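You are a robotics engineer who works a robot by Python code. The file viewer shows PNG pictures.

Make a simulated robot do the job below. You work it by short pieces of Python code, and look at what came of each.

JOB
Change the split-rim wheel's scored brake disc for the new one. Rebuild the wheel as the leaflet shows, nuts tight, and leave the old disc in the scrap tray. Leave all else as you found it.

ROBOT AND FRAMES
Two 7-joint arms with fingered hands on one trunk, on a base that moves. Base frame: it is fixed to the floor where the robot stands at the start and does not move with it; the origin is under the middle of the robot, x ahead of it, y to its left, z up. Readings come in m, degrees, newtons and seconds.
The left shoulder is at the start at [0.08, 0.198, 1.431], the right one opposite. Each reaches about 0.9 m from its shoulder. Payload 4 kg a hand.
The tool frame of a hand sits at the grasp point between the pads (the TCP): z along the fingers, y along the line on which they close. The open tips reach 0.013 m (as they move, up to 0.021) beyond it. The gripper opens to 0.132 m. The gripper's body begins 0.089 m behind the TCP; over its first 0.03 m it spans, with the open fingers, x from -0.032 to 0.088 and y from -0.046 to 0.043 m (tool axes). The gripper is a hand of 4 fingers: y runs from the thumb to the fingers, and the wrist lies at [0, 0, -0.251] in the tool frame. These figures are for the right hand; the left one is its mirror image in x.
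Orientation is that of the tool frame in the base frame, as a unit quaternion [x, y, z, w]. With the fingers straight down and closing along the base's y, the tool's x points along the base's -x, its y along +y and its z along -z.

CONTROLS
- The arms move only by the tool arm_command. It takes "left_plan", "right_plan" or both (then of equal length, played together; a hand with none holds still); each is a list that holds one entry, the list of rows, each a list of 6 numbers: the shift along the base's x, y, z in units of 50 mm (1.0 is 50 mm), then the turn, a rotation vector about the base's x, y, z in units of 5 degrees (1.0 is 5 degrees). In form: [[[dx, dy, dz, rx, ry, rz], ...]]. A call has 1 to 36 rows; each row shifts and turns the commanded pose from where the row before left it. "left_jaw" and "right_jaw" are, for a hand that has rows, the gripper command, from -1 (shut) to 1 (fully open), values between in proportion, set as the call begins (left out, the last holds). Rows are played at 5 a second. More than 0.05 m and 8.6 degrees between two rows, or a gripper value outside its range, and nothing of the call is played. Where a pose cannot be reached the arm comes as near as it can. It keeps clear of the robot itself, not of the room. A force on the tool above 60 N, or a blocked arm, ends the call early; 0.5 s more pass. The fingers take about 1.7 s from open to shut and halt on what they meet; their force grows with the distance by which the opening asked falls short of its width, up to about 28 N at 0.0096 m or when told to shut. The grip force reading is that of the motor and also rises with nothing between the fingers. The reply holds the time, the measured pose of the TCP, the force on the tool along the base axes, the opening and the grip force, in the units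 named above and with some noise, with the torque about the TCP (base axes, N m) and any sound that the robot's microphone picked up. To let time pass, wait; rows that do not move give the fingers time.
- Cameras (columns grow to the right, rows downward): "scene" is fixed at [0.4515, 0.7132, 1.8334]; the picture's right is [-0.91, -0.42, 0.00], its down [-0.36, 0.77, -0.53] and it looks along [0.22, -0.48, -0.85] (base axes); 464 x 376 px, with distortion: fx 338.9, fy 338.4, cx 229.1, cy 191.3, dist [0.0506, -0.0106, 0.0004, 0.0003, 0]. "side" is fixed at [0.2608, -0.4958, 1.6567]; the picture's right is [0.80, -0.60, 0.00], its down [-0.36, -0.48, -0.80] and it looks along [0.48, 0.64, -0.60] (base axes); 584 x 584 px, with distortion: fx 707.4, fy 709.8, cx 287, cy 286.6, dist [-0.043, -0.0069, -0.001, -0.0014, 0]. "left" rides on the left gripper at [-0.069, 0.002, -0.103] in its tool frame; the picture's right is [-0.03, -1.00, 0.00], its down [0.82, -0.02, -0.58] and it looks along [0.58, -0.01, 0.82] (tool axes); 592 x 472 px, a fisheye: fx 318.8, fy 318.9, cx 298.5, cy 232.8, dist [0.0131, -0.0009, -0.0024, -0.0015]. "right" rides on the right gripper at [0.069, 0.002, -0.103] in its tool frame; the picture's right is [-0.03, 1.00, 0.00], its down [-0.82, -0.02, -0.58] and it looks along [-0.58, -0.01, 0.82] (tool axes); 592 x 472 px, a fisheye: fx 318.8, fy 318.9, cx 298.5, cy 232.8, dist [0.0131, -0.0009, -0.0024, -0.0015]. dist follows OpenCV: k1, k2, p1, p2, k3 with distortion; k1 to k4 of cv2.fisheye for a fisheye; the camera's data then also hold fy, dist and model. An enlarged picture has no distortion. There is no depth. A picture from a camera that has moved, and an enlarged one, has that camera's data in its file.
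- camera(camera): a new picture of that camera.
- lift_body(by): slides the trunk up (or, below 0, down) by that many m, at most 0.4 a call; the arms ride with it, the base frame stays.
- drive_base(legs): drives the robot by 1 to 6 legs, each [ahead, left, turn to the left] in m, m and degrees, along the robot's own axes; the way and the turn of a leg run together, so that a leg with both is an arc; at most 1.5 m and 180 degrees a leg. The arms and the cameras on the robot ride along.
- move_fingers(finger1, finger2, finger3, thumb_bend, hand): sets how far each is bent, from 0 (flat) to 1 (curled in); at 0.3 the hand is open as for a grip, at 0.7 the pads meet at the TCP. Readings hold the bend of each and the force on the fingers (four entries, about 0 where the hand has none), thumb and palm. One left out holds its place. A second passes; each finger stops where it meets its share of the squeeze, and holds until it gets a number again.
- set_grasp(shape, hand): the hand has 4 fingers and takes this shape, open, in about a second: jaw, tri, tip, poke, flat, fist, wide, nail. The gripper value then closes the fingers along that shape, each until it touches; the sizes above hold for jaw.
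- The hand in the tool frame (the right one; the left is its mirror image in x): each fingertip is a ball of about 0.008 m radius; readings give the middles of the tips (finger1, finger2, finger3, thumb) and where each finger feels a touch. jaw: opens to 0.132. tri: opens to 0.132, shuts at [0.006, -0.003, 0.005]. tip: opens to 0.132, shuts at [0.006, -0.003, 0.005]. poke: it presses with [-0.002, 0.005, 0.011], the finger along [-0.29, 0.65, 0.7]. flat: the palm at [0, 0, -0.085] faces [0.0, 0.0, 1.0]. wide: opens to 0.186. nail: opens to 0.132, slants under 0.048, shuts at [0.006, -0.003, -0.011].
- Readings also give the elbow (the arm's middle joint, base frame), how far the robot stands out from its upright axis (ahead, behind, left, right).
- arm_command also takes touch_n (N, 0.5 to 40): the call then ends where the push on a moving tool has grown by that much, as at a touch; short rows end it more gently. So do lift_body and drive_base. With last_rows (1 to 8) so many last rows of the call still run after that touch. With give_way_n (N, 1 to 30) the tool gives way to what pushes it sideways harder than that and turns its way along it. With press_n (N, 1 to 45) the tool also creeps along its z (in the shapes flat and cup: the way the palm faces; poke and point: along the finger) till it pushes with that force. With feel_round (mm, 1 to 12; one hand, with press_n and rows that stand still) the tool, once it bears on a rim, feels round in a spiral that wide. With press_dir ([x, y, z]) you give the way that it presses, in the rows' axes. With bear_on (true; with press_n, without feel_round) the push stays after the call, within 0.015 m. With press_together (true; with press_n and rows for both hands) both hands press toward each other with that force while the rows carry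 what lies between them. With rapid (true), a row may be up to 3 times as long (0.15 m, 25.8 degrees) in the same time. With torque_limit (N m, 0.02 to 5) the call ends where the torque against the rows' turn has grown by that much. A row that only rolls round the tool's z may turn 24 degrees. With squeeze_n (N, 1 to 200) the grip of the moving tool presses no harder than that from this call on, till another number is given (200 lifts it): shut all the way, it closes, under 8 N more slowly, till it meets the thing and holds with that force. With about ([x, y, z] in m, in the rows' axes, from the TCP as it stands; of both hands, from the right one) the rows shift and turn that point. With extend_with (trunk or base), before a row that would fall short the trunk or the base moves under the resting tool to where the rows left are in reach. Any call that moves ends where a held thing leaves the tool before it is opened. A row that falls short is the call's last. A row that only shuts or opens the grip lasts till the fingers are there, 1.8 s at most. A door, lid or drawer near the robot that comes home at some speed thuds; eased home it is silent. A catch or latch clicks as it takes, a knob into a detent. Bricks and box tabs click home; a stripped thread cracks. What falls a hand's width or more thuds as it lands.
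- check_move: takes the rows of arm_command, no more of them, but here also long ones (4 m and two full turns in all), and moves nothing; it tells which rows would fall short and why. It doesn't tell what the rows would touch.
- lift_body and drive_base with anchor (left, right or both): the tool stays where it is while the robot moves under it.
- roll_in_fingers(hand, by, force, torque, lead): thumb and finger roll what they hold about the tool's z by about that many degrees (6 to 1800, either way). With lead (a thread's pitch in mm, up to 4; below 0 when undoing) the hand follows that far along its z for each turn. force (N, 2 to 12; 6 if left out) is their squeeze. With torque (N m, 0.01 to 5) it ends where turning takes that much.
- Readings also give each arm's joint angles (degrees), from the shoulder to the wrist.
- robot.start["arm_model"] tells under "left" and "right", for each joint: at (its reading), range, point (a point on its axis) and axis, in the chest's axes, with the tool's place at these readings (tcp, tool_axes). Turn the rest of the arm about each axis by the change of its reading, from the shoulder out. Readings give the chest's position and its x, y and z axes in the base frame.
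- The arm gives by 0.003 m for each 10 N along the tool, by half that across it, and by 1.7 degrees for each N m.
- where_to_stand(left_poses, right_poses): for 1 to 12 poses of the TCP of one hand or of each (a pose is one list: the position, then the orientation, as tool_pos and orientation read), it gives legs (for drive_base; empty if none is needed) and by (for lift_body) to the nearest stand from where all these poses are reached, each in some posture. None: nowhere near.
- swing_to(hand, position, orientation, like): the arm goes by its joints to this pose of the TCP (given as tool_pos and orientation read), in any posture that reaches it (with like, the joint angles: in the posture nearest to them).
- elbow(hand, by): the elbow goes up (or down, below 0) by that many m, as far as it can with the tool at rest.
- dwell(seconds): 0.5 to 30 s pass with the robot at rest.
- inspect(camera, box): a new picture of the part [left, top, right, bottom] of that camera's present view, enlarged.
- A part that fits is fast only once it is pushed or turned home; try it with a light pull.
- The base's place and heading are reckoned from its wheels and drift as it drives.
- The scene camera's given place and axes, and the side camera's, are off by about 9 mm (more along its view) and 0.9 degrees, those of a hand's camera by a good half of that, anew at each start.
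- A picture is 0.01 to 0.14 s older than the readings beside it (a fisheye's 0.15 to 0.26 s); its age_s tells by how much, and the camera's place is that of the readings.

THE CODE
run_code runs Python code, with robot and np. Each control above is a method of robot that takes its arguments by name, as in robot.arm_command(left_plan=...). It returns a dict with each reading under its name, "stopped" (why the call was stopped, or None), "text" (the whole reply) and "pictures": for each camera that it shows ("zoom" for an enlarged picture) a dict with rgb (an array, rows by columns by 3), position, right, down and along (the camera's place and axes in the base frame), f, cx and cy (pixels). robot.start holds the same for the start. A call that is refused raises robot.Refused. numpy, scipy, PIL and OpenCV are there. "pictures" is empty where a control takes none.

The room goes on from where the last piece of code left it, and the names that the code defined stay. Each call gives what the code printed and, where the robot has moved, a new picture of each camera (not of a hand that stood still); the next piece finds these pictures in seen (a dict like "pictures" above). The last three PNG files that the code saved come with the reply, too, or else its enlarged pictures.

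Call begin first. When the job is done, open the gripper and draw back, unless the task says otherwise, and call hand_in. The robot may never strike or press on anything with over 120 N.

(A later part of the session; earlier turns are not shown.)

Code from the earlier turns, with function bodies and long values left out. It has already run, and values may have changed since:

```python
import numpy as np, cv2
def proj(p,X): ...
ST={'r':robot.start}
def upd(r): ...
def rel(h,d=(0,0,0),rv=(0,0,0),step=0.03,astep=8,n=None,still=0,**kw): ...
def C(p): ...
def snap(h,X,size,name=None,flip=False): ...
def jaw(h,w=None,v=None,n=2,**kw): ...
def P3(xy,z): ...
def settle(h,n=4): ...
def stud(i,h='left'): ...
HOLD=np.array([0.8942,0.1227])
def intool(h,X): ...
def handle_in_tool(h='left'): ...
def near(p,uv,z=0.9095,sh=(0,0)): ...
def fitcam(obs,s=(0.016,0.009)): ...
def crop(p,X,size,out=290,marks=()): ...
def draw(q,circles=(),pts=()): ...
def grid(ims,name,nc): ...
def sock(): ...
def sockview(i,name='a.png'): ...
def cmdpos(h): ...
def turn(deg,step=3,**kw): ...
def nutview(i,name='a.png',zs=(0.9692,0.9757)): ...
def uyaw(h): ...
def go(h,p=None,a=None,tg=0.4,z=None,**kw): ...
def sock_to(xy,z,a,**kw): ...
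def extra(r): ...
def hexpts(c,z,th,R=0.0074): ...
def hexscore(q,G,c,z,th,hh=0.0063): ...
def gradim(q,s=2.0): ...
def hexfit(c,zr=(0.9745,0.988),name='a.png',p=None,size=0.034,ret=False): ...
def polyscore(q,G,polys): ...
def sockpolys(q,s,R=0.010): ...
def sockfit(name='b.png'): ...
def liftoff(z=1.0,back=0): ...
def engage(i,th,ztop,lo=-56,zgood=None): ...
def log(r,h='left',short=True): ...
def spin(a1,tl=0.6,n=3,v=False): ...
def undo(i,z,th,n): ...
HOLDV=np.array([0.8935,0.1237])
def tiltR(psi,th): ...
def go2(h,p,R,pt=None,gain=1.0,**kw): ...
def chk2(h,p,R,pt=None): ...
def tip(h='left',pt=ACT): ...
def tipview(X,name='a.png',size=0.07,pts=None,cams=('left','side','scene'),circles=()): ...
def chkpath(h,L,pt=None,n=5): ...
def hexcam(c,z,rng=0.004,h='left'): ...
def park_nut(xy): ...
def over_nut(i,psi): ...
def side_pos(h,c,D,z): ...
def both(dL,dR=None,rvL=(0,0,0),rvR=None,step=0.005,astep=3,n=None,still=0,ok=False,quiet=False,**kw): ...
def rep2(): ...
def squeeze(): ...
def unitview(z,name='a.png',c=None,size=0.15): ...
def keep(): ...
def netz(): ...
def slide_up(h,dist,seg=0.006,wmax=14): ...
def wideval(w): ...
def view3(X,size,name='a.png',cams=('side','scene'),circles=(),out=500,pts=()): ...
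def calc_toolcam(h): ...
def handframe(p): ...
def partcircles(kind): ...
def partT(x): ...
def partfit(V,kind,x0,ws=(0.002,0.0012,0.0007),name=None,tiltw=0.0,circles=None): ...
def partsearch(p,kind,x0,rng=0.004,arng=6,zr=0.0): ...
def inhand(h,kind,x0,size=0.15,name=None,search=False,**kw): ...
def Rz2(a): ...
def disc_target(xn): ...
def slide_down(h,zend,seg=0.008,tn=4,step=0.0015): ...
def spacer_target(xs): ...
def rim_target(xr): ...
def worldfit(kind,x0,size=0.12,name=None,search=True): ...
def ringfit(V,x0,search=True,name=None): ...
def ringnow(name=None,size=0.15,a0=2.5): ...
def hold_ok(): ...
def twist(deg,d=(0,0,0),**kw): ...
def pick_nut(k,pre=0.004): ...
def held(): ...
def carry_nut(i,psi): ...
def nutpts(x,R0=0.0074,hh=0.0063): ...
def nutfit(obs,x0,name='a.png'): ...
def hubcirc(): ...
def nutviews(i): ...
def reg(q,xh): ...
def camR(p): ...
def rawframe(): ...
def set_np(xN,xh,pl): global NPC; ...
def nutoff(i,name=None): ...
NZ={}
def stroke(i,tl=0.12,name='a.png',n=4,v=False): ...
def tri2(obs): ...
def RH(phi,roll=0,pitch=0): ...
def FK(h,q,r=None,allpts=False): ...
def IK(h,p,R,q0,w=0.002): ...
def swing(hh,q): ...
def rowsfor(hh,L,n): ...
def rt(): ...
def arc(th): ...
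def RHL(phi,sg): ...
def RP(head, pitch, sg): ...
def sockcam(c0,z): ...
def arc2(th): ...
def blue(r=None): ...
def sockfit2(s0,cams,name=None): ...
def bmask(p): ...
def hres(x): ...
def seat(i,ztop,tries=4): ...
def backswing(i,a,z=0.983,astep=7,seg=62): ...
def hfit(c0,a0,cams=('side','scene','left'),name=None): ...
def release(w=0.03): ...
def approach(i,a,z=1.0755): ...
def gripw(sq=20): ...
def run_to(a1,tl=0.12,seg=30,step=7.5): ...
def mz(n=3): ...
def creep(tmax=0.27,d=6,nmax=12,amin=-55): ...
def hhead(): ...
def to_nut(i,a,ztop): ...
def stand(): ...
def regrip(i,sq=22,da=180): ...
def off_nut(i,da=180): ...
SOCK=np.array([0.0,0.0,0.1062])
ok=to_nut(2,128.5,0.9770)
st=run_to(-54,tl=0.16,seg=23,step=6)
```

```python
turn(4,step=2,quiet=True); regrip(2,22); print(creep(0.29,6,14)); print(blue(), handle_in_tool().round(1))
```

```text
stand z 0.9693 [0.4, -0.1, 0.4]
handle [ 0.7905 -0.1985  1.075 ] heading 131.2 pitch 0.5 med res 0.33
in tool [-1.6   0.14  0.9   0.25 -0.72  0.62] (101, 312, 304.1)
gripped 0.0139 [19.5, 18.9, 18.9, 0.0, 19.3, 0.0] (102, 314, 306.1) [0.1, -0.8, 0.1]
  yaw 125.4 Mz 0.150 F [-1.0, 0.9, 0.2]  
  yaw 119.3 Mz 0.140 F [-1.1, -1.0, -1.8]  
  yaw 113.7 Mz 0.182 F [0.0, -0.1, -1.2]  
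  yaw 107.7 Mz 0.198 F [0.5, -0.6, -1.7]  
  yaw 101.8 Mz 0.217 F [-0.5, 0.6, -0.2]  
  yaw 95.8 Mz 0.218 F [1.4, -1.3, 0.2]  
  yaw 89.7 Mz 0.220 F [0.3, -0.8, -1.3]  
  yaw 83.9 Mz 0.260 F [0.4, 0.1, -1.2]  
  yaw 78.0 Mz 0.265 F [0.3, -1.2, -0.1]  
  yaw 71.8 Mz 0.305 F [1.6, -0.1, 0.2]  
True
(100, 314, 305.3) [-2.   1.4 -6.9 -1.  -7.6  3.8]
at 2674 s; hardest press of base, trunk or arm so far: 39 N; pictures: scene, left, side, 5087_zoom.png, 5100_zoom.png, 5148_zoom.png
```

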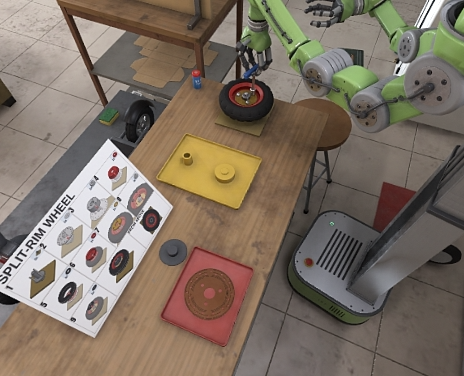

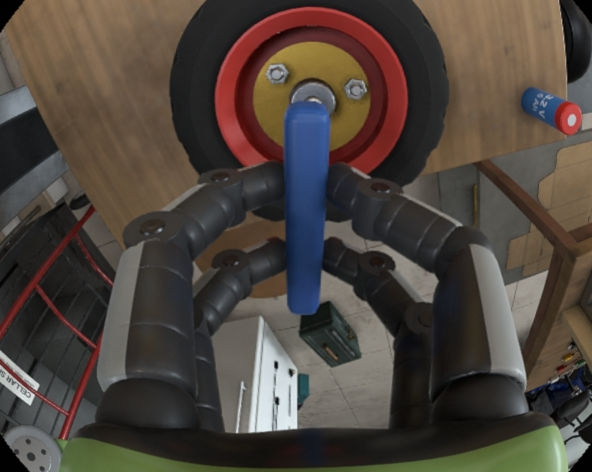

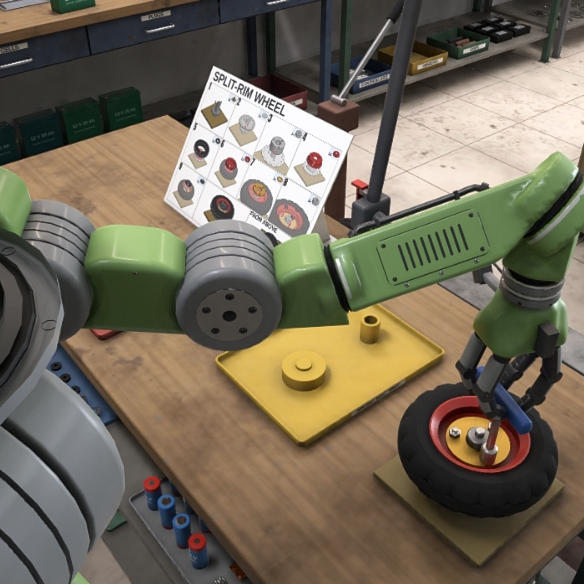

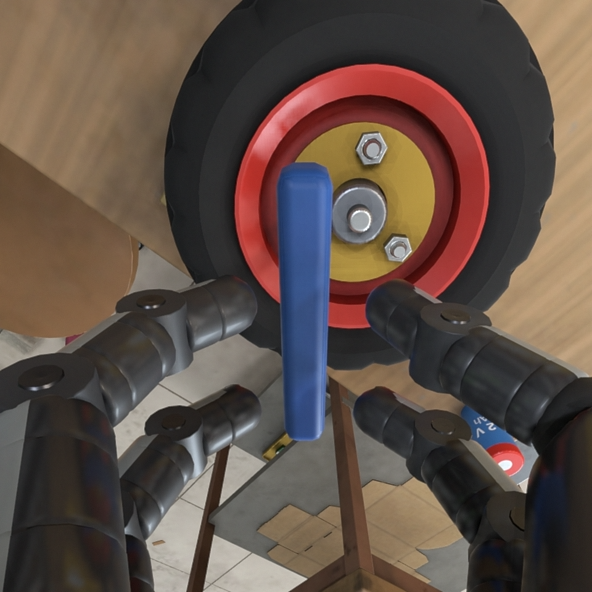

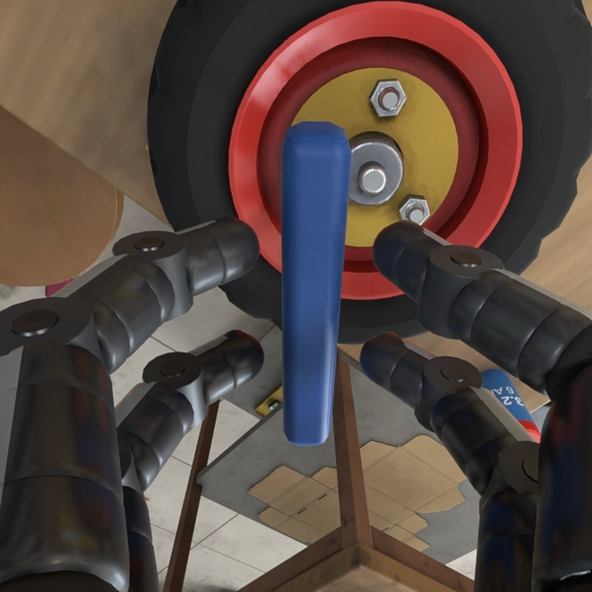

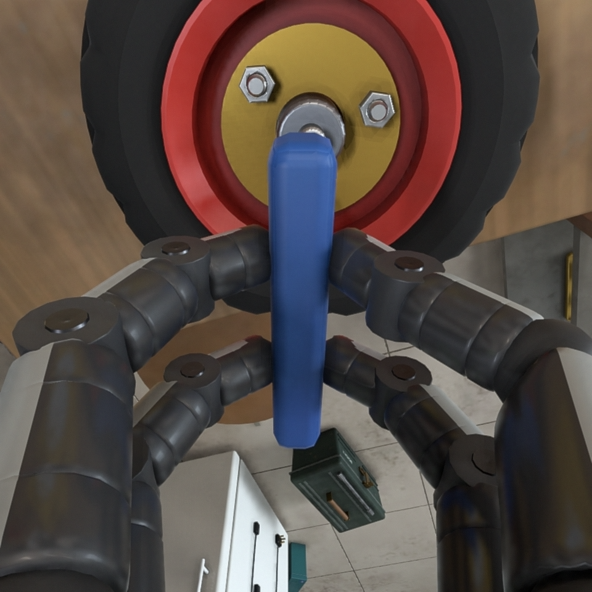

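```python
off_nut(2)
a=215+(NZ[0][1]+30-215)%60; print(a)
ok=to_nut(0,a,NZ[0][0]); print(ok)
```

```text
unloaded 0.01
stand z 0.9691 [0.7, 0.2, 1.9]
handle [ 0.7911 -0.1995  1.0742] heading 256.4 pitch -1.2 med res 0.41
in tool [-0.66  0.42  3.19 -0.12  0.65  0.71] (98, 311, 306.2)
gripped 0.0115 [14.2, 14.2, 13.6, 0.0, 15.0, 0.0] (98, 312, 302.6) [0.5, -0.2, -0.3]
(100, 312, 302.6) [0.0, -0.5, -1.7]
(100, 312, 302.6) 256.3528540316497
socket seen [ 0.7906 -0.1999  1.0037] minus reading mm [0.7 0.  0.6] in tool [  0.2   0.7 105.6]
nut top z 0.9747 corner angle 30 score 5.7 lat -0.1
nut top z 0.9747 corner angle 46 score 12.5 lat 0.1
nut top z 0.9751 corner angle 49 score 12.1 lat 0.4
240
(100, 313, 302.8)
socket seen [ 0.8356 -0.171   0.9855] minus reading mm [0. 0. 0.] in tool [  0.   -0.  106.2]
socket seen [ 0.8346 -0.1705  0.9828] minus reading mm [0.7 1.  0.3] in tool [  1.2   0.1 105.9]
try 0 down to 0.9680 yaw 240 [ 0.1 -0.5] [0.5, 0.0, 1.2]
True
at 2705 s; hardest press of base, trunk or arm so far: 39 N; pictures: scene, left, side, a.png
```

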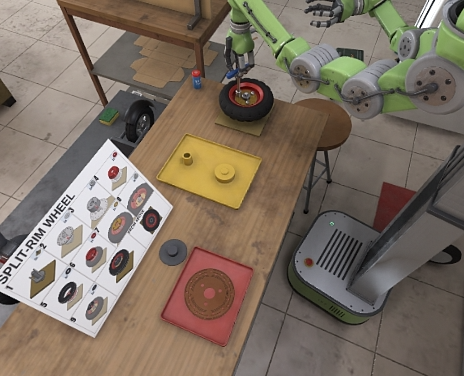

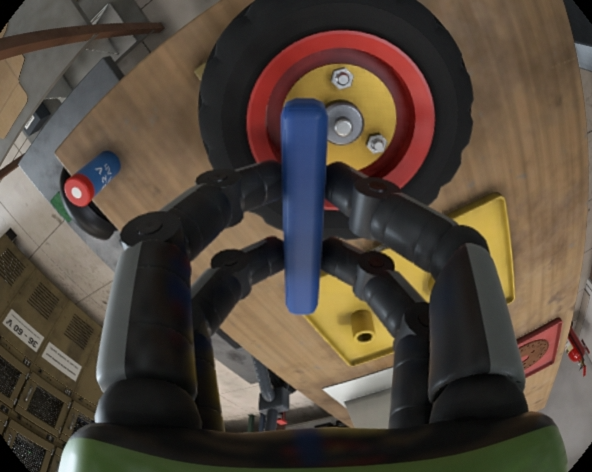

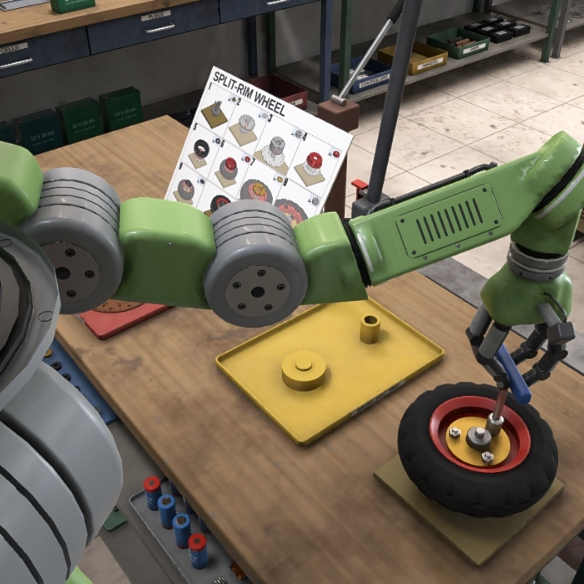

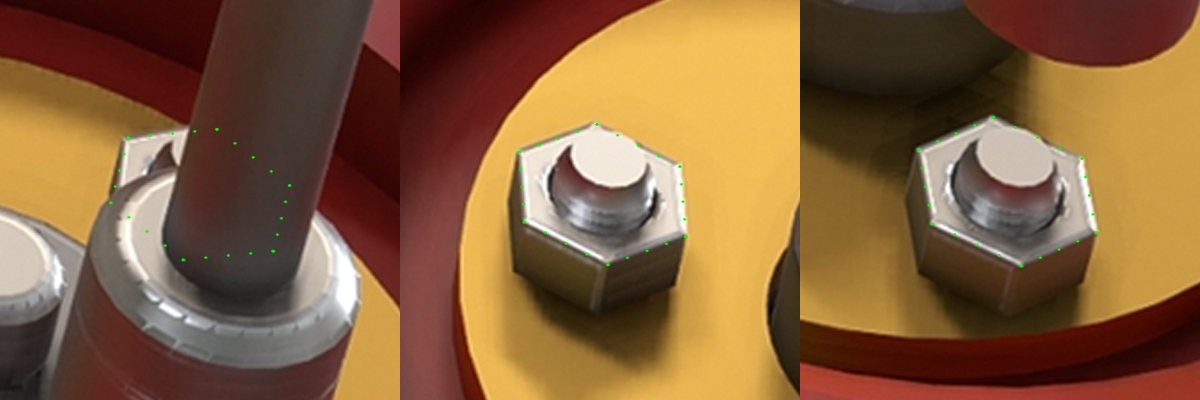

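```python
rel('left',(0,0,0.001),quiet=True); jaw('left',v=-1,n=3,squeeze_n=22,quiet=True)
print(creep(0.29,4,10)); print(blue(), handle_in_tool().round(1))
```

```text
> stopped in row 2 (left hand): the torque grew by the amount asked; the commanded pose is now the measured one
  yaw 237.2 Mz 0.198 F [0.2, -0.4, -1.7] stopped in row 2 (left hand): the torque grew by the amount asked; the commanded pose is now the measured one 
True
(100, 313, 302.6) [-0.8  0.2  0.6 -2.5 -1.8  0.5]
at 2709 s; hardest press of base, trunk or arm so far: 39 N; pictures: scene, left, side, 5240_zoom.png
```

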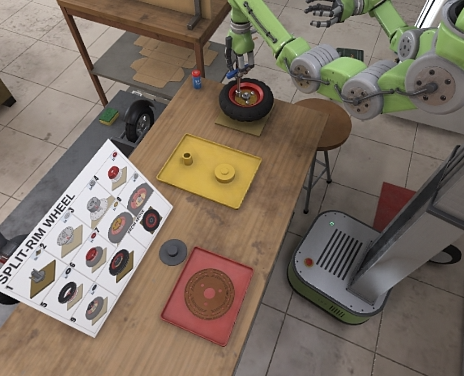

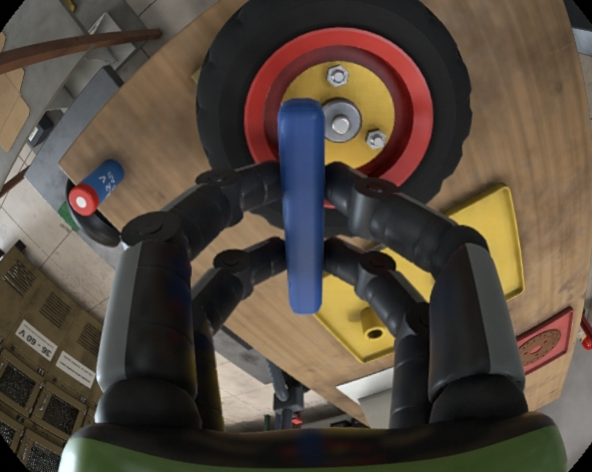

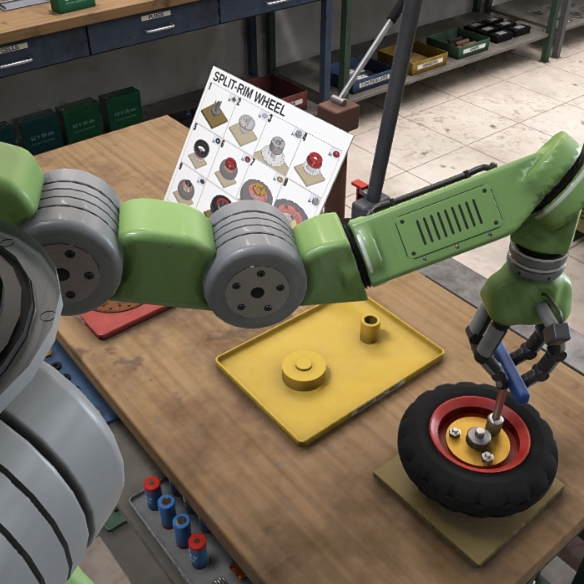

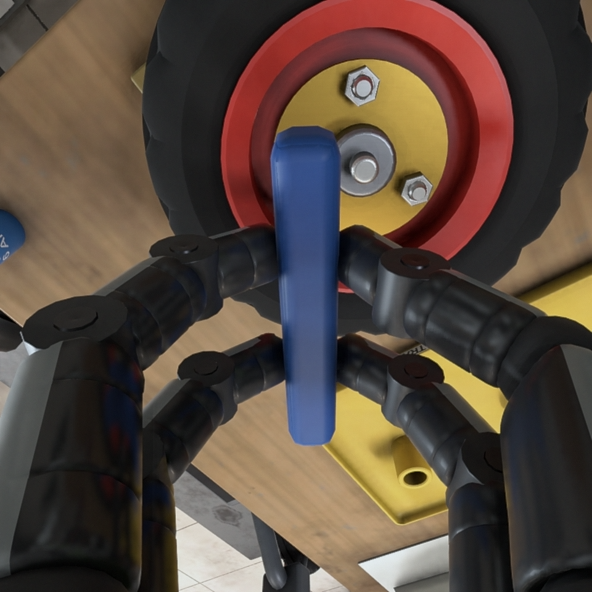

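```python
print(creep(0.29,2,5)); print(blue(), handle_in_tool().round(1))
```

```text
yaw 235.0 Mz 0.457 F [0.4, -0.1, -1.0]  
True
(100, 313, 301.9) [ 0.2  0.6  1.7 -4.1 -1.   0.6]
at 2712 s; hardest press of base, trunk or arm so far: 39 N; pictures: scene, side, 5249_zoom.png
```

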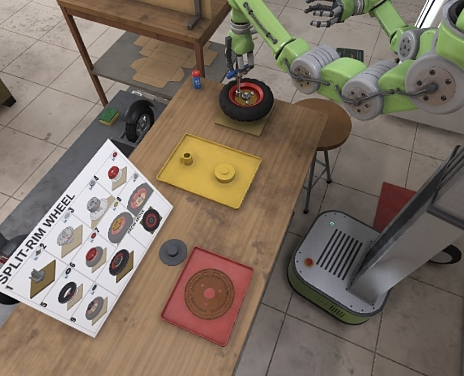

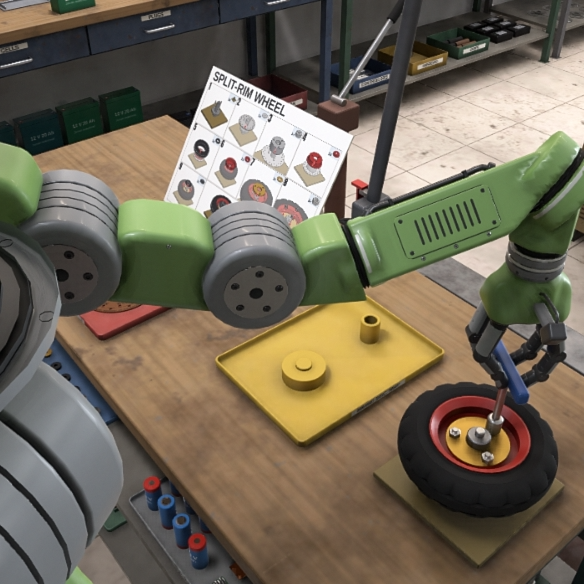

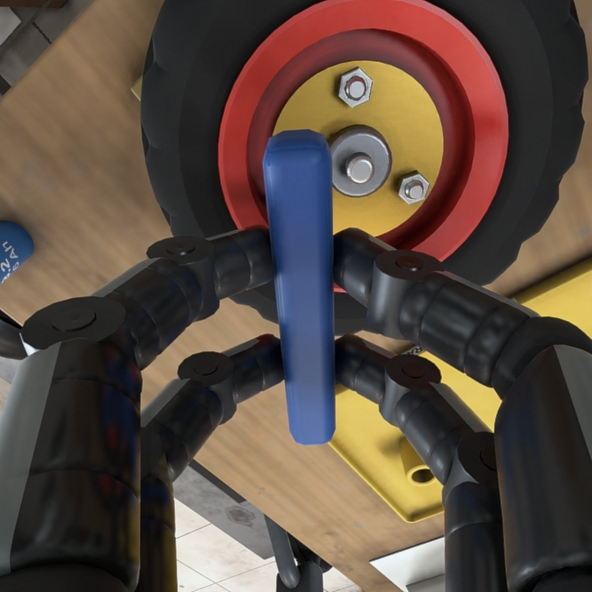

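```python
r=turn(1.5,step=1.5,quiet=True)
off_nut(0,da=0)
ok=to_nut(1,196,NZ[1][0]); print(ok)
```

```text
unloaded -0.01
(100, 312, 303.9) [0.2, -0.8, -1.6]
(100, 313, 303.9) 242.4190349161895
socket seen [ 0.8349 -0.1713  1.0028] minus reading mm [1.  0.3 1. ] in tool [  0.7   0.7 105.2]
nut top z 0.9751 corner angle 35 score 13.3 lat 0.0
nut top z 0.9747 corner angle 46 score 12.4 lat 0.1
nut top z 0.9750 corner angle 49 score 11.1 lat 0.5
(99, 313, 304.2)
socket seen [ 0.7893 -0.1469  0.9852] minus reading mm [-0.7  0.7  1.4] in tool [ -0.5  -0.9 104.8]
socket seen [ 0.7882 -0.1468  0.9834] minus reading mm [-0.7 -1.   1.3] in tool [ -1.    0.8 104.9]
try 0 down to 0.9689 yaw 196 [0.6 0.1] [-0.9, 0.3, 1.4]
True
at 2727 s; hardest press of base, trunk or arm so far: 39 N; pictures: scene, left, side, a.png
```

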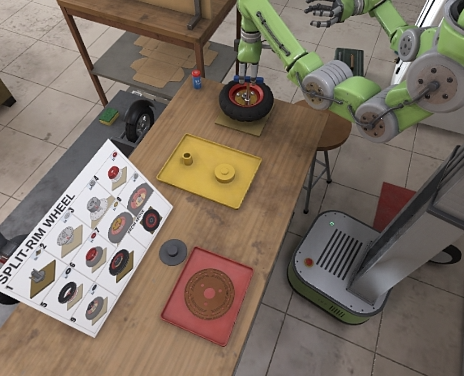

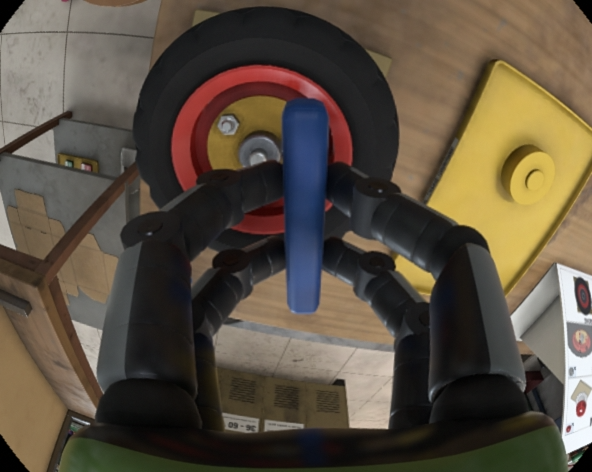

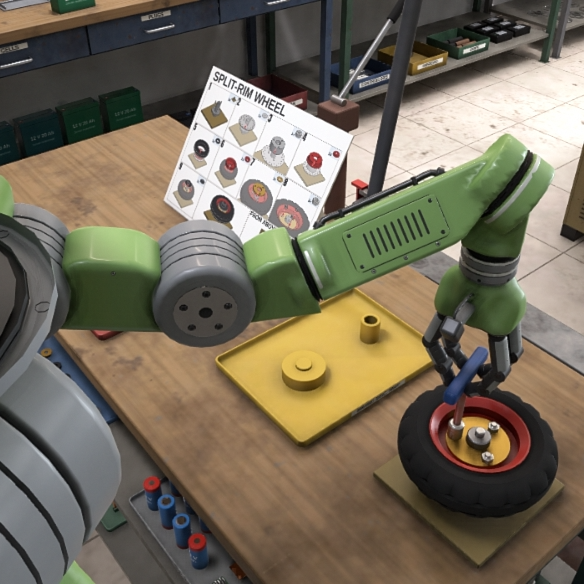

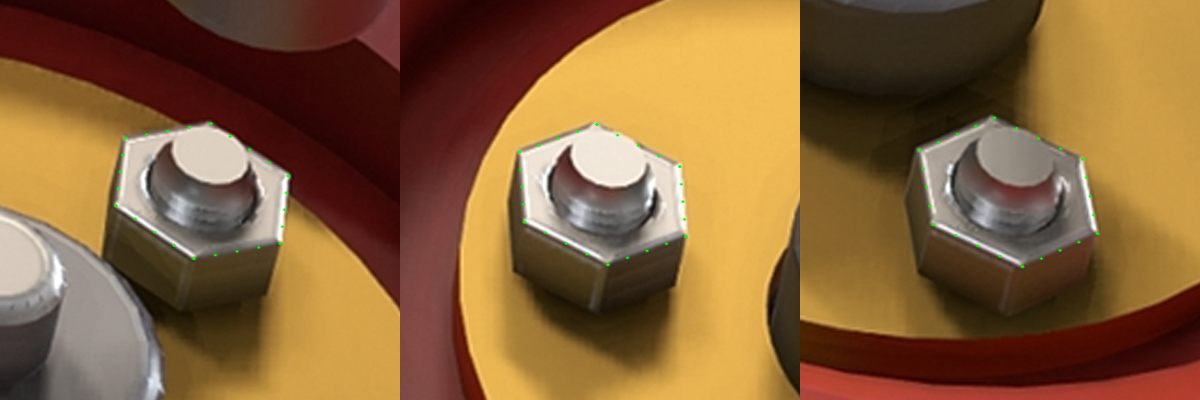

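```python
def creep2(tmax=0.38,d=3,nmax=25,amin=-55):
    last=0
    for k in range(nmax):
        if uyaw('left')-d<amin: print('end of range'); return False
        r=turn(-d,step=1.5,torque_limit=0.2,quiet=True); m=(r['left_moment'][2]+2*mz(2))/3
        print('  yaw %.1f Mz %.3f F %s'%(uyaw('left'),m,r['left_wrist_force']),'limit' if r['stopped'] else '')
        if m>tmax or (r['stopped'] and last>0.18): return True
        last=m
    return False
rel('left',(0,0,0.001),quiet=True); jaw('left',v=-1,n=3,squeeze_n=22,quiet=True)
print(creep2(0.38,3,14)); print(blue(), handle_in_tool().round(1))
```

```text
yaw 193.3 Mz 0.003 F [-0.2, -0.9, 3.3] 
  yaw 190.3 Mz 0.030 F [-0.1, -0.9, 2.3] 
  yaw 187.8 Mz 0.207 F [-0.5, -1.0, 2.0] 
  yaw 184.9 Mz 0.253 F [-0.2, -0.6, 2.4] 
  yaw 181.9 Mz 0.230 F [0.1, -1.0, 1.1] 
  yaw 178.9 Mz 0.283 F [-0.1, -0.9, 1.8] 
  yaw 176.0 Mz 0.273 F [0.4, -1.5, 2.1] 
  yaw 173.0 Mz 0.290 F [0.4, -0.3, 2.9] 
  yaw 169.7 Mz 0.273 F [0.4, -1.8, 1.1] 
  yaw 167.0 Mz 0.323 F [-1.1, -0.7, 2.4] 
  > stopped in row 2 (left hand): the torque grew by the amount asked; the commanded pose is now the measured one
  yaw 164.8 Mz 0.433 F [-0.2, -1.3, -0.4] limit
True
(100, 334, 299.5) [-1.8  0.4  0.5 -5.2  0.3  0.5]
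at 2747 s; hardest press of base, trunk or arm so far: 39 N; pictures: scene, left, side, 5335_zoom.png
```

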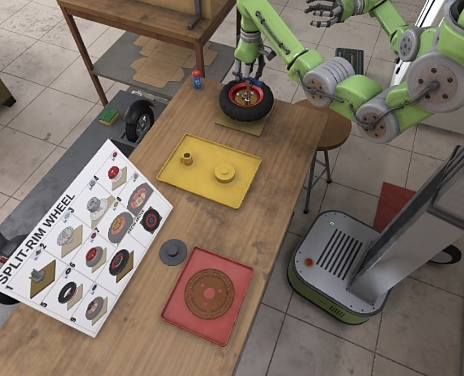

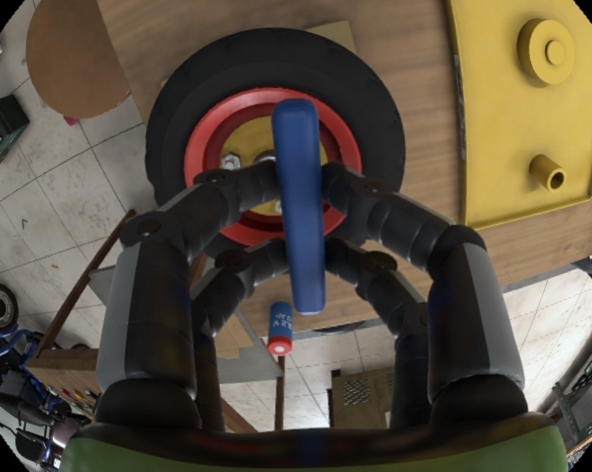

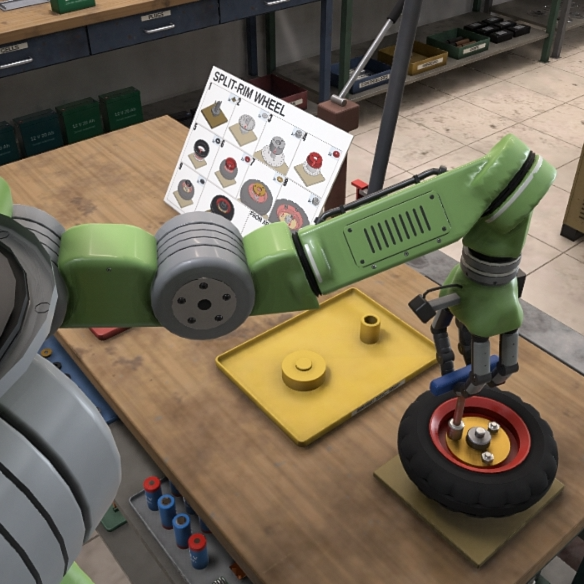

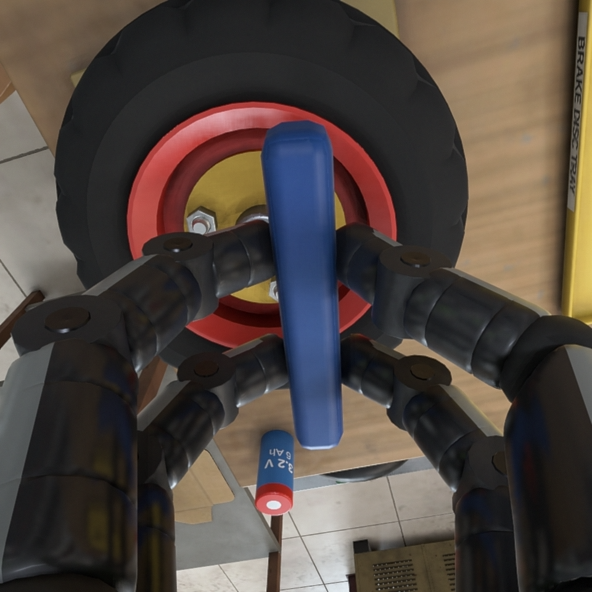

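```python
r=turn(2.5,step=1.5,quiet=True)
off_nut(1,da=0)
ok=to_nut(2,139,NZ[2][0]); print(ok)
if ok:
    rel('left',(0,0,0.0015),quiet=True); jaw('left',v=-1,n=3,squeeze_n=22,quiet=True)
    print(creep2(0.41,3,18)); print(blue(), handle_in_tool().round(1))
```

```text
unloaded -0.02
(100, 312, 303.9) [-0.1, 0.1, -1.9]
(99, 314, 303.9) 172.5473531283161
socket seen [ 0.7887 -0.1468  1.0028] minus reading mm [-2.7  0.3  1.4] in tool [ -2.7   0.1 104.8]
nut top z 0.9750 corner angle 33 score 13.2 lat 0.0
nut top z 0.9746 corner angle 28 score 12.2 lat 0.1
nut top z 0.9751 corner angle 50 score 12.1 lat 0.4
(99, 313, 304.2)
socket seen [ 0.7892 -0.1974  0.985 ] minus reading mm [-1.   0.3  0. ] in tool [ -1.    0.4 106.2]
socket seen [ 0.7902 -0.199   0.9817] minus reading mm [-2.   1.3  1.4] in tool [ -2.4   0.3 104.8]
try 0 down to 0.9681 yaw 139 [0.5 0.4] [-0.2, 0.2, 2.5]
True
  yaw 136.1 Mz 0.000 F [0.3, -0.1, -0.4] 
  yaw 133.3 Mz 0.007 F [1.1, 0.8, -0.8] 
  yaw 130.2 Mz 0.187 F [-0.3, -0.4, 0.0] 
  yaw 127.4 Mz 0.277 F [0.7, -1.1, -0.1] 
  yaw 124.8 Mz 0.297 F [0.9, -0.6, 0.0] 
  yaw 121.6 Mz 0.303 F [-1.3, 0.0, -1.9] 
  yaw 118.0 Mz 0.283 F [-0.3, 0.6, -0.6] 
  yaw 115.2 Mz 0.317 F [-0.2, -1.2, 0.0] 
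  yaw 112.3 Mz 0.327 F [-0.6, -0.8, -0.8] 
  yaw 109.2 Mz 0.347 F [-0.5, -1.1, -1.2] 
  yaw 105.9 Mz 0.267 F [1.0, -0.8, -0.7] 
  yaw 103.1 Mz 0.347 F [-0.1, -1.4, -0.1] 
  yaw 100.1 Mz 0.380 F [-1.2, -1.8, -1.0] 
  yaw 97.1 Mz 0.417 F [1.1, -2.6, -1.4] 
True
(99, 314, 302.7) [ -5.3   0.6 -11.2  -3.5 -10.8   4.2]
at 2788 s; hardest press of base, trunk or arm so far: 39 N; pictures: scene, left, side, a.png
```

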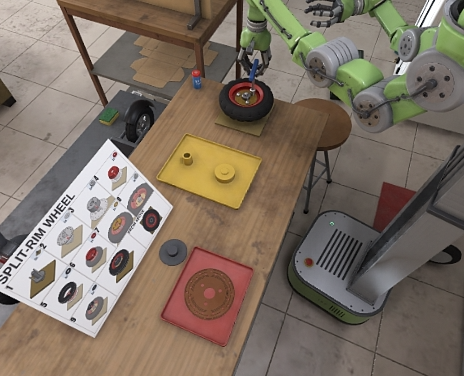

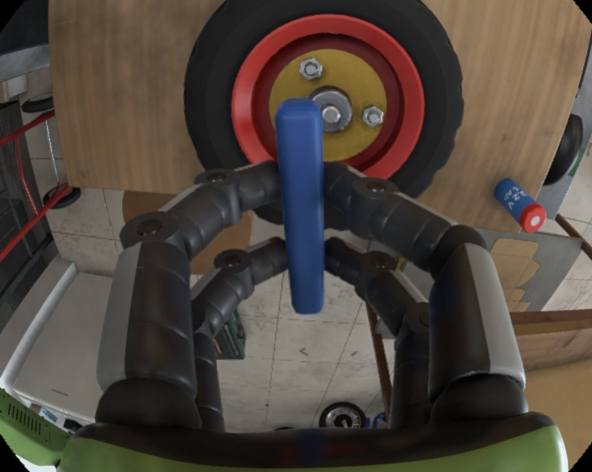

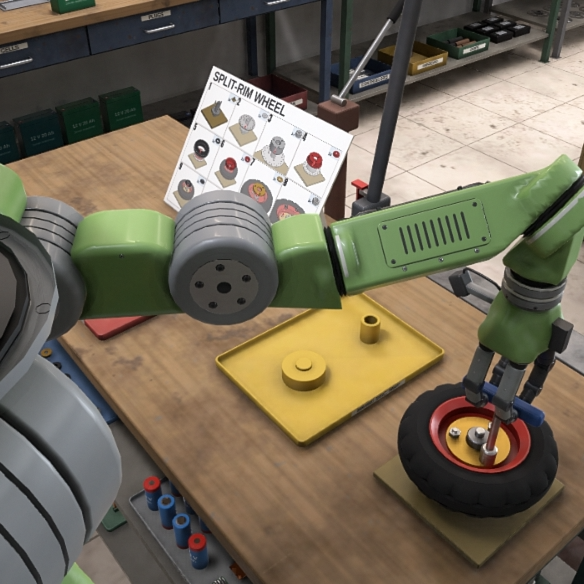

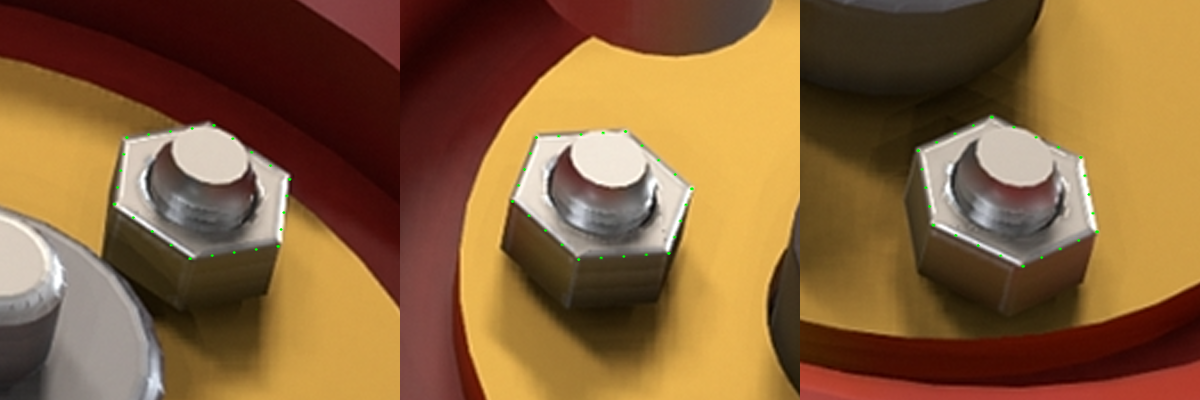

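```python
r=upd(robot.dwell(seconds=1.0)); F=np.array(r['left_mean force']); print(F)
rel('left',(F[0]*0.0004,F[1]*0.0004,0),n=1,still=2,quiet=True); print(mz(2),ST['r']['left_mean force'])
print(creep2(0.47,3,10)); print(blue())
```

```text
[-0.21 -1.67 -0.73]
0.42500000000000004 [0.48, -1.16, -0.4]
  yaw 94.2 Mz 0.380 F [0.3, -0.4, 0.0] 
  yaw 90.9 Mz 0.397 F [0.4, -0.5, -0.3] 
  yaw 88.2 Mz 0.427 F [-0.9, -1.2, -0.1] 
  yaw 85.2 Mz 0.427 F [-0.3, -0.4, -0.3] 
  yaw 82.3 Mz 0.470 F [-1.5, -0.9, -0.3] 
  yaw 79.3 Mz 0.473 F [-1.1, -1.8, 0.2] 
True
(97, 314, 302.3)
at 2801 s; hardest press of base, trunk or arm so far: 39 N; pictures: scene, left, side
```

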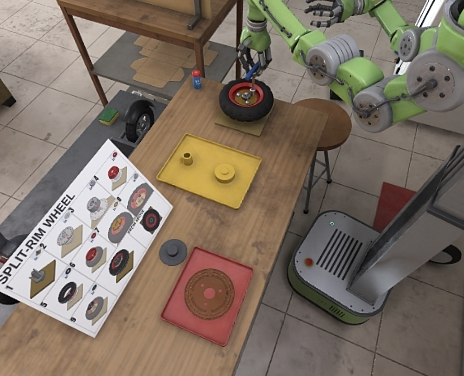

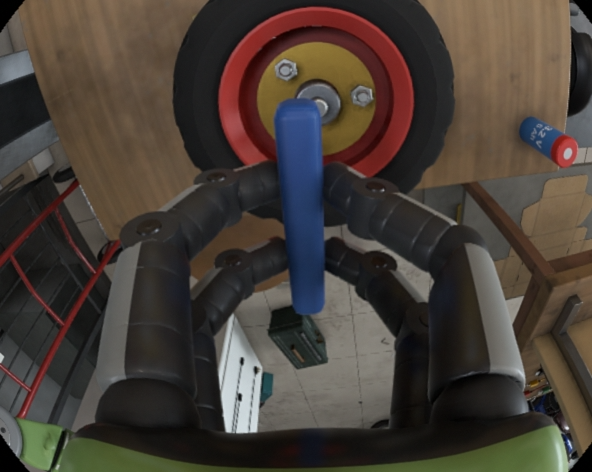

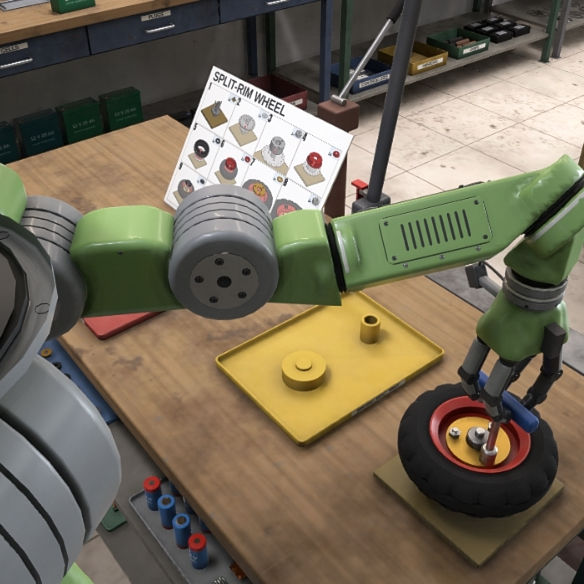

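```python
r=turn(2.5,step=1.5,quiet=True)
off_nut(2,da=0)
r=sock_to(stud(2)+[0.0,0.0],1.02,uyaw('left'),step=0.005,quiet=True)
r=sock_to(np.array([0.80,-0.15]),1.035,uyaw('left'),step=0.006,still=2); print(blue(r))
def depth(i,cam='side'):
    c=stud(i); X=P3(c,0.976); p=snap(cam,X,0.11); q=crop(p,X,0.026,out=520); G=gradim(q,1.5)
    from scipy.ndimage import map_coordinates as mc
    def sc(P):
        tot=0
        uv=proj(q,P[0]); d=proj(q,P[0]+P[1]*1e-4)-uv; nr=np.stack([-d[:,1],d[:,0]],1); nr/=np.linalg.norm(nr,axis=1,keepdims=True)
        g=np.stack([[mc(G[:,:,ch,k],[uv[:,1],uv[:,0]],order=1) for k in range(2)] for ch in range(G.shape[2])])
        return np.sqrt(np.linalg.norm(g[:,0]*nr[:,0]+g[:,1]*nr[:,1],axis=0)).mean()
    rt=q['right'][:2]/np.linalg.norm(q['right'][:2])
    def hexP(l,z,th):
        T=hexpts(c+rt*l,z,th); s=np.linspace(0.12,0.88,8)[:,None]
        return np.vstack([T[k]+(T[k+1]-T[k])*s for k in range(6)]),np.vstack([np.tile((T[k+1]-T[k])/np.linalg.norm(T[k+1]-T[k]),(8,1)) for k in range(6)])
    def cirP(l,z,r_):
        a=np.linspace(0,2*np.pi,40,endpoint=False); cc=c+rt*l
        return np.c_[cc[0]+r_*np.cos(a),cc[1]+r_*np.sin(a),np.full(40,z)],np.c_[-np.sin(a),np.cos(a),0*a]
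    z0,t0=hexfit(c,zr=(0.972,0.98),name=None,p=p)
    _,l,z,th=max((sc(hexP(l,z,th)),l,z,th) for l in np.arange(-2,7)*1e-4 for z in z0+np.arange(-5,6)*5e-5 for th in t0+np.arange(-2,3))
    _,l2,z2,r2=max((sc(cirP(l_,z_,r_)),l_,z_,r_) for l_ in l+np.arange(-2,3)*1e-4 for z_ in np.arange(0.9780,0.9801,5e-5) for r_ in np.arange(0.0023,0.0032,1e-4))
    print(i,'nut %.5f stud %.5f r %.4f -> stud stands out %.2f mm, corner %.0f'%(z,z2,r2,(z2-z)*1000,th))
    return draw(q,[hexP(l,z,th)[0],cirP(l2,z2,r2)[0]])
grid([depth(i) for i in range(3)],'a.png',3)
```

```text
unloaded -0.01
(97, 313, 305.3) [-0.5, -0.6, -0.1]
(97, 313, 305.3) 87.4070827541215
socket seen [ 0.7905 -0.1991  1.0039] minus reading mm [-1.   1.   1.7] in tool [ -1.    1.  104.5]
nut top z 0.9750 corner angle 34 score 6.1 lat 0.1
nut top z 0.9746 corner angle 28 score 12.3 lat 0.1
nut top z 0.9751 corner angle 1 score 12.2 lat 0.4
l p [ 0.7998 -0.149   1.1406] yaw 87.4 tilt [0.  0.2] F [0.0, -0.6, -2.0] M [-0.02, 0.04, 0.03] gap 0.011 grip 16.0 
(98, 313, 304.9)
nut top z 0.9750 corner angle 35 score 13.0 lat 0.0
0 nut 0.97500 stud 0.97935 r 0.0030 -> stud stands out 4.35 mm, corner 36
nut top z 0.9746 corner angle 28 score 12.2 lat 0.1
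1 nut 0.97470 stud 0.97905 r 0.0030 -> stud stands out 4.35 mm, corner 28
nut top z 0.9751 corner angle 1 score 11.9 lat 0.4
2 nut 0.97505 stud 0.97935 r 0.0030 -> stud stands out 4.30 mm, corner 0
at 2811 s; hardest press of base, trunk or arm so far: 39 N; pictures: scene, right, left, side, a.png
```

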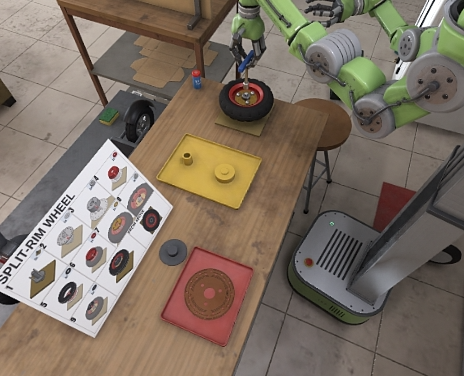

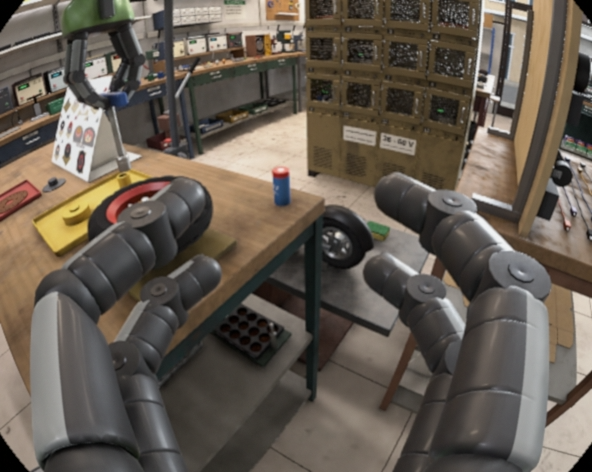

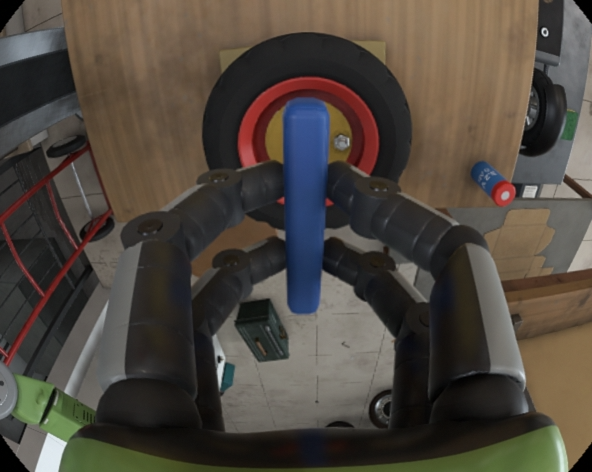

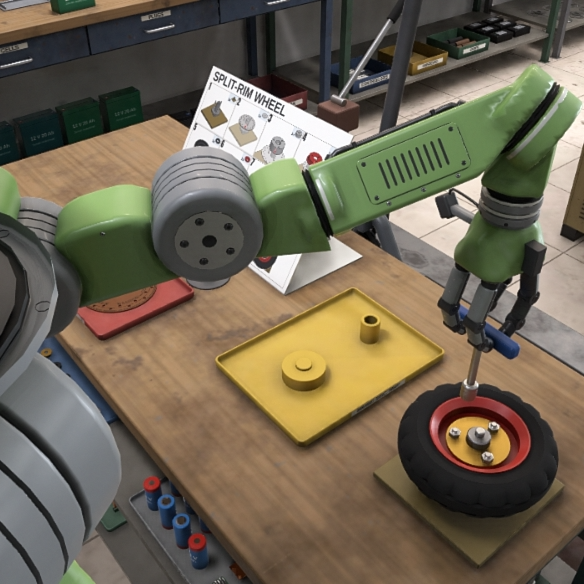

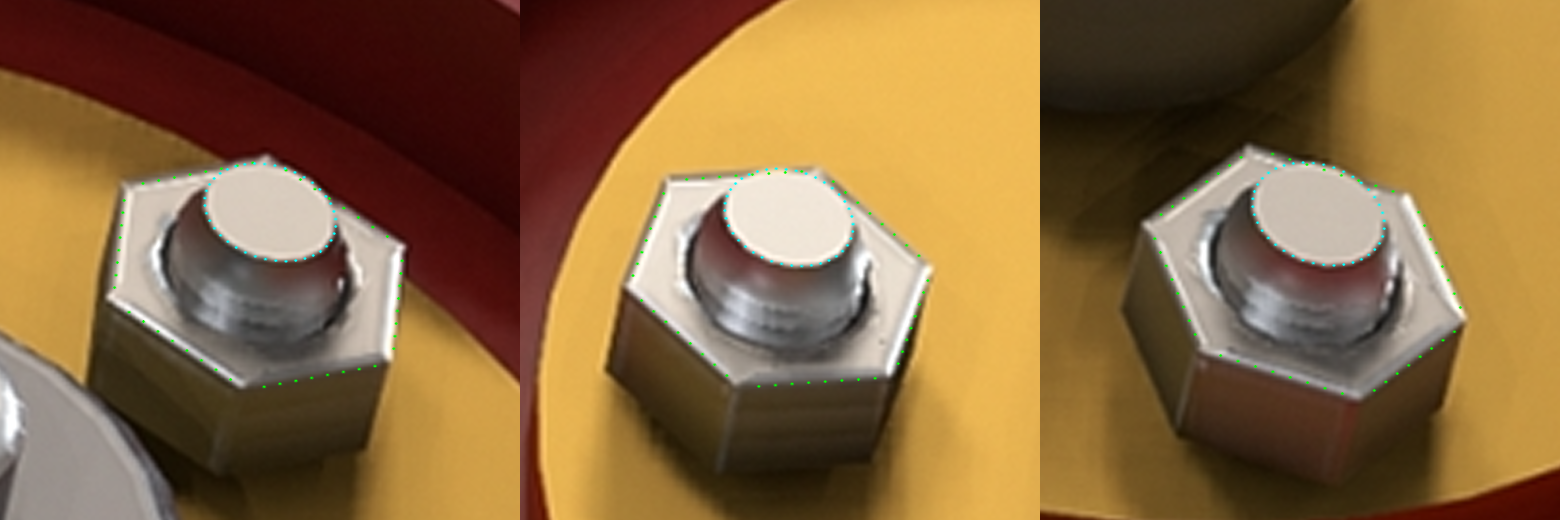

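```python
r=sock_to(np.array([0.875,0.03]),1.03,90.8,step=0.012); print(blue(r))
r=sock_to(np.array(HOLD[:2]),0.99,90.8,step=0.01); print(blue(r))
r=sock_to(np.array(HOLD[:2]),0.935,90.8,step=0.006,still=3); print(blue(r))
for k in range(3):
    s=sockfit('b.png'); e=np.array(HOLDV[:2])-s[:2]; print(e*1000)
    if np.linalg.norm(e)<0.0005: break
    rel('left',(e[0]*0.8,e[1]*0.8,-0.002),n=2,still=3,quiet=True)
```

```text
l p [0.8739 0.0314 1.1354] yaw 90.6 tilt [-0.2 -0.2] F [0.5, -0.1, -0.8] M [-0.02, 0.02, -0.01] gap 0.011 grip 16.2 
(99, 314, 304.6)
l p [0.8953 0.1225 1.0976] yaw 91.0 tilt [-0.1 -0.1] F [1.0, 0.7, -0.7] M [-0.03, -0.03, -0.02] gap 0.0109 grip 15.9 
(99, 313, 304.7)
l p [0.893  0.1237 1.0421] yaw 91.1 tilt [0. 0.] F [0.0, -0.3, -0.4] M [-0.02, 0.0, -0.01] gap 0.011 grip 15.9 
(99, 313, 304.2)
socket seen [0.892  0.1243 0.9349] minus reading mm [-1.   0.6 -1. ] in tool [ -0.6   1.  107.2]
[ 1.5 -0.6]
socket seen [0.8934 0.1232 0.933 ] minus reading mm [-2.3  1.7 -1. ] in tool [ -1.7   2.3 107.2]
[0.1 0.5]
socket seen [0.8932 0.124  0.9313] minus reading mm [-1.3  1.7 -0.3] in tool [ -1.7   1.3 106.5]
[ 0.3 -0.3]
at 2824 s; hardest press of base, trunk or arm so far: 39 N; pictures: scene, right, left, side, b.png
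```

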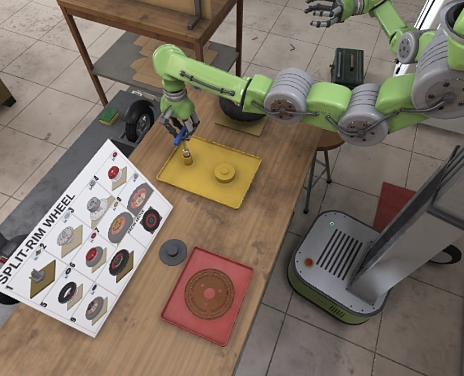

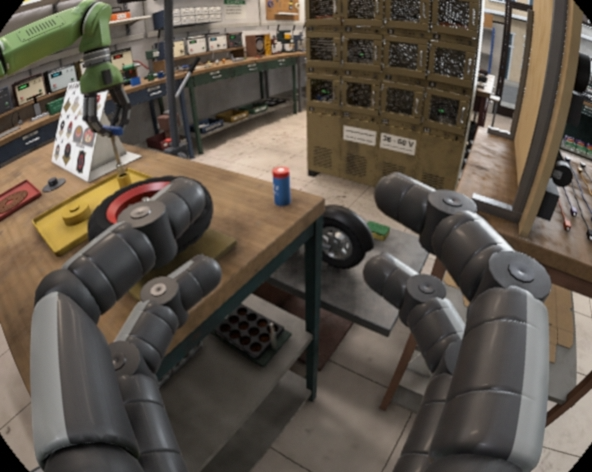

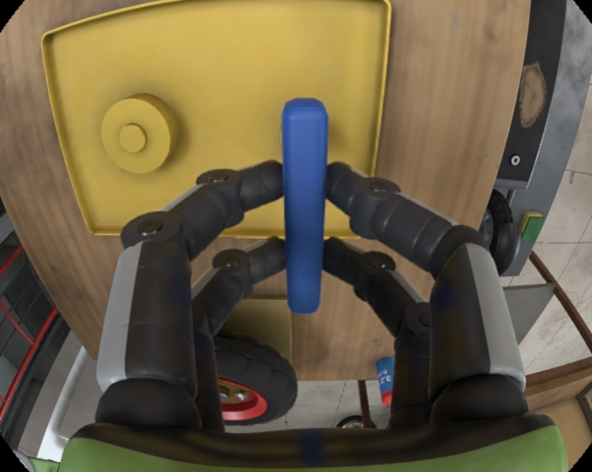

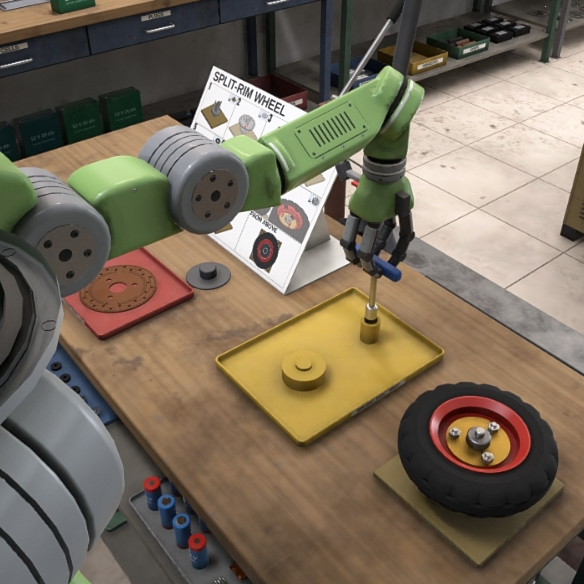

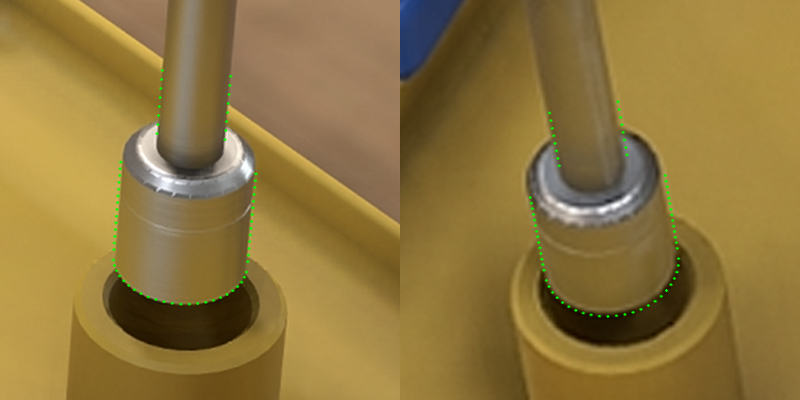

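```python
r=rel('left',(0,0,0.881-sock()[2]),step=0.003,touch_n=3); print(sock(), r['stopped'], blue(r))
```

```text
l p [0.8961 0.1224 0.9915] yaw 91.1 tilt [-0.2 -0. ] F [0.0, -0.3, 1.2] M [-0.01, 0.05, 0.02] gap 0.011 grip 16.1 STOP
[0.8958 0.1224 0.8853] stopped in row 17 (left hand): the force on the tool changed by as much as was asked; the commanded pose now lies on the row's line, as far along as the tool got (100, 313, 304.1)
at 2828 s; hardest press of base, trunk or arm so far: 39 N; pictures: scene, left, side
```

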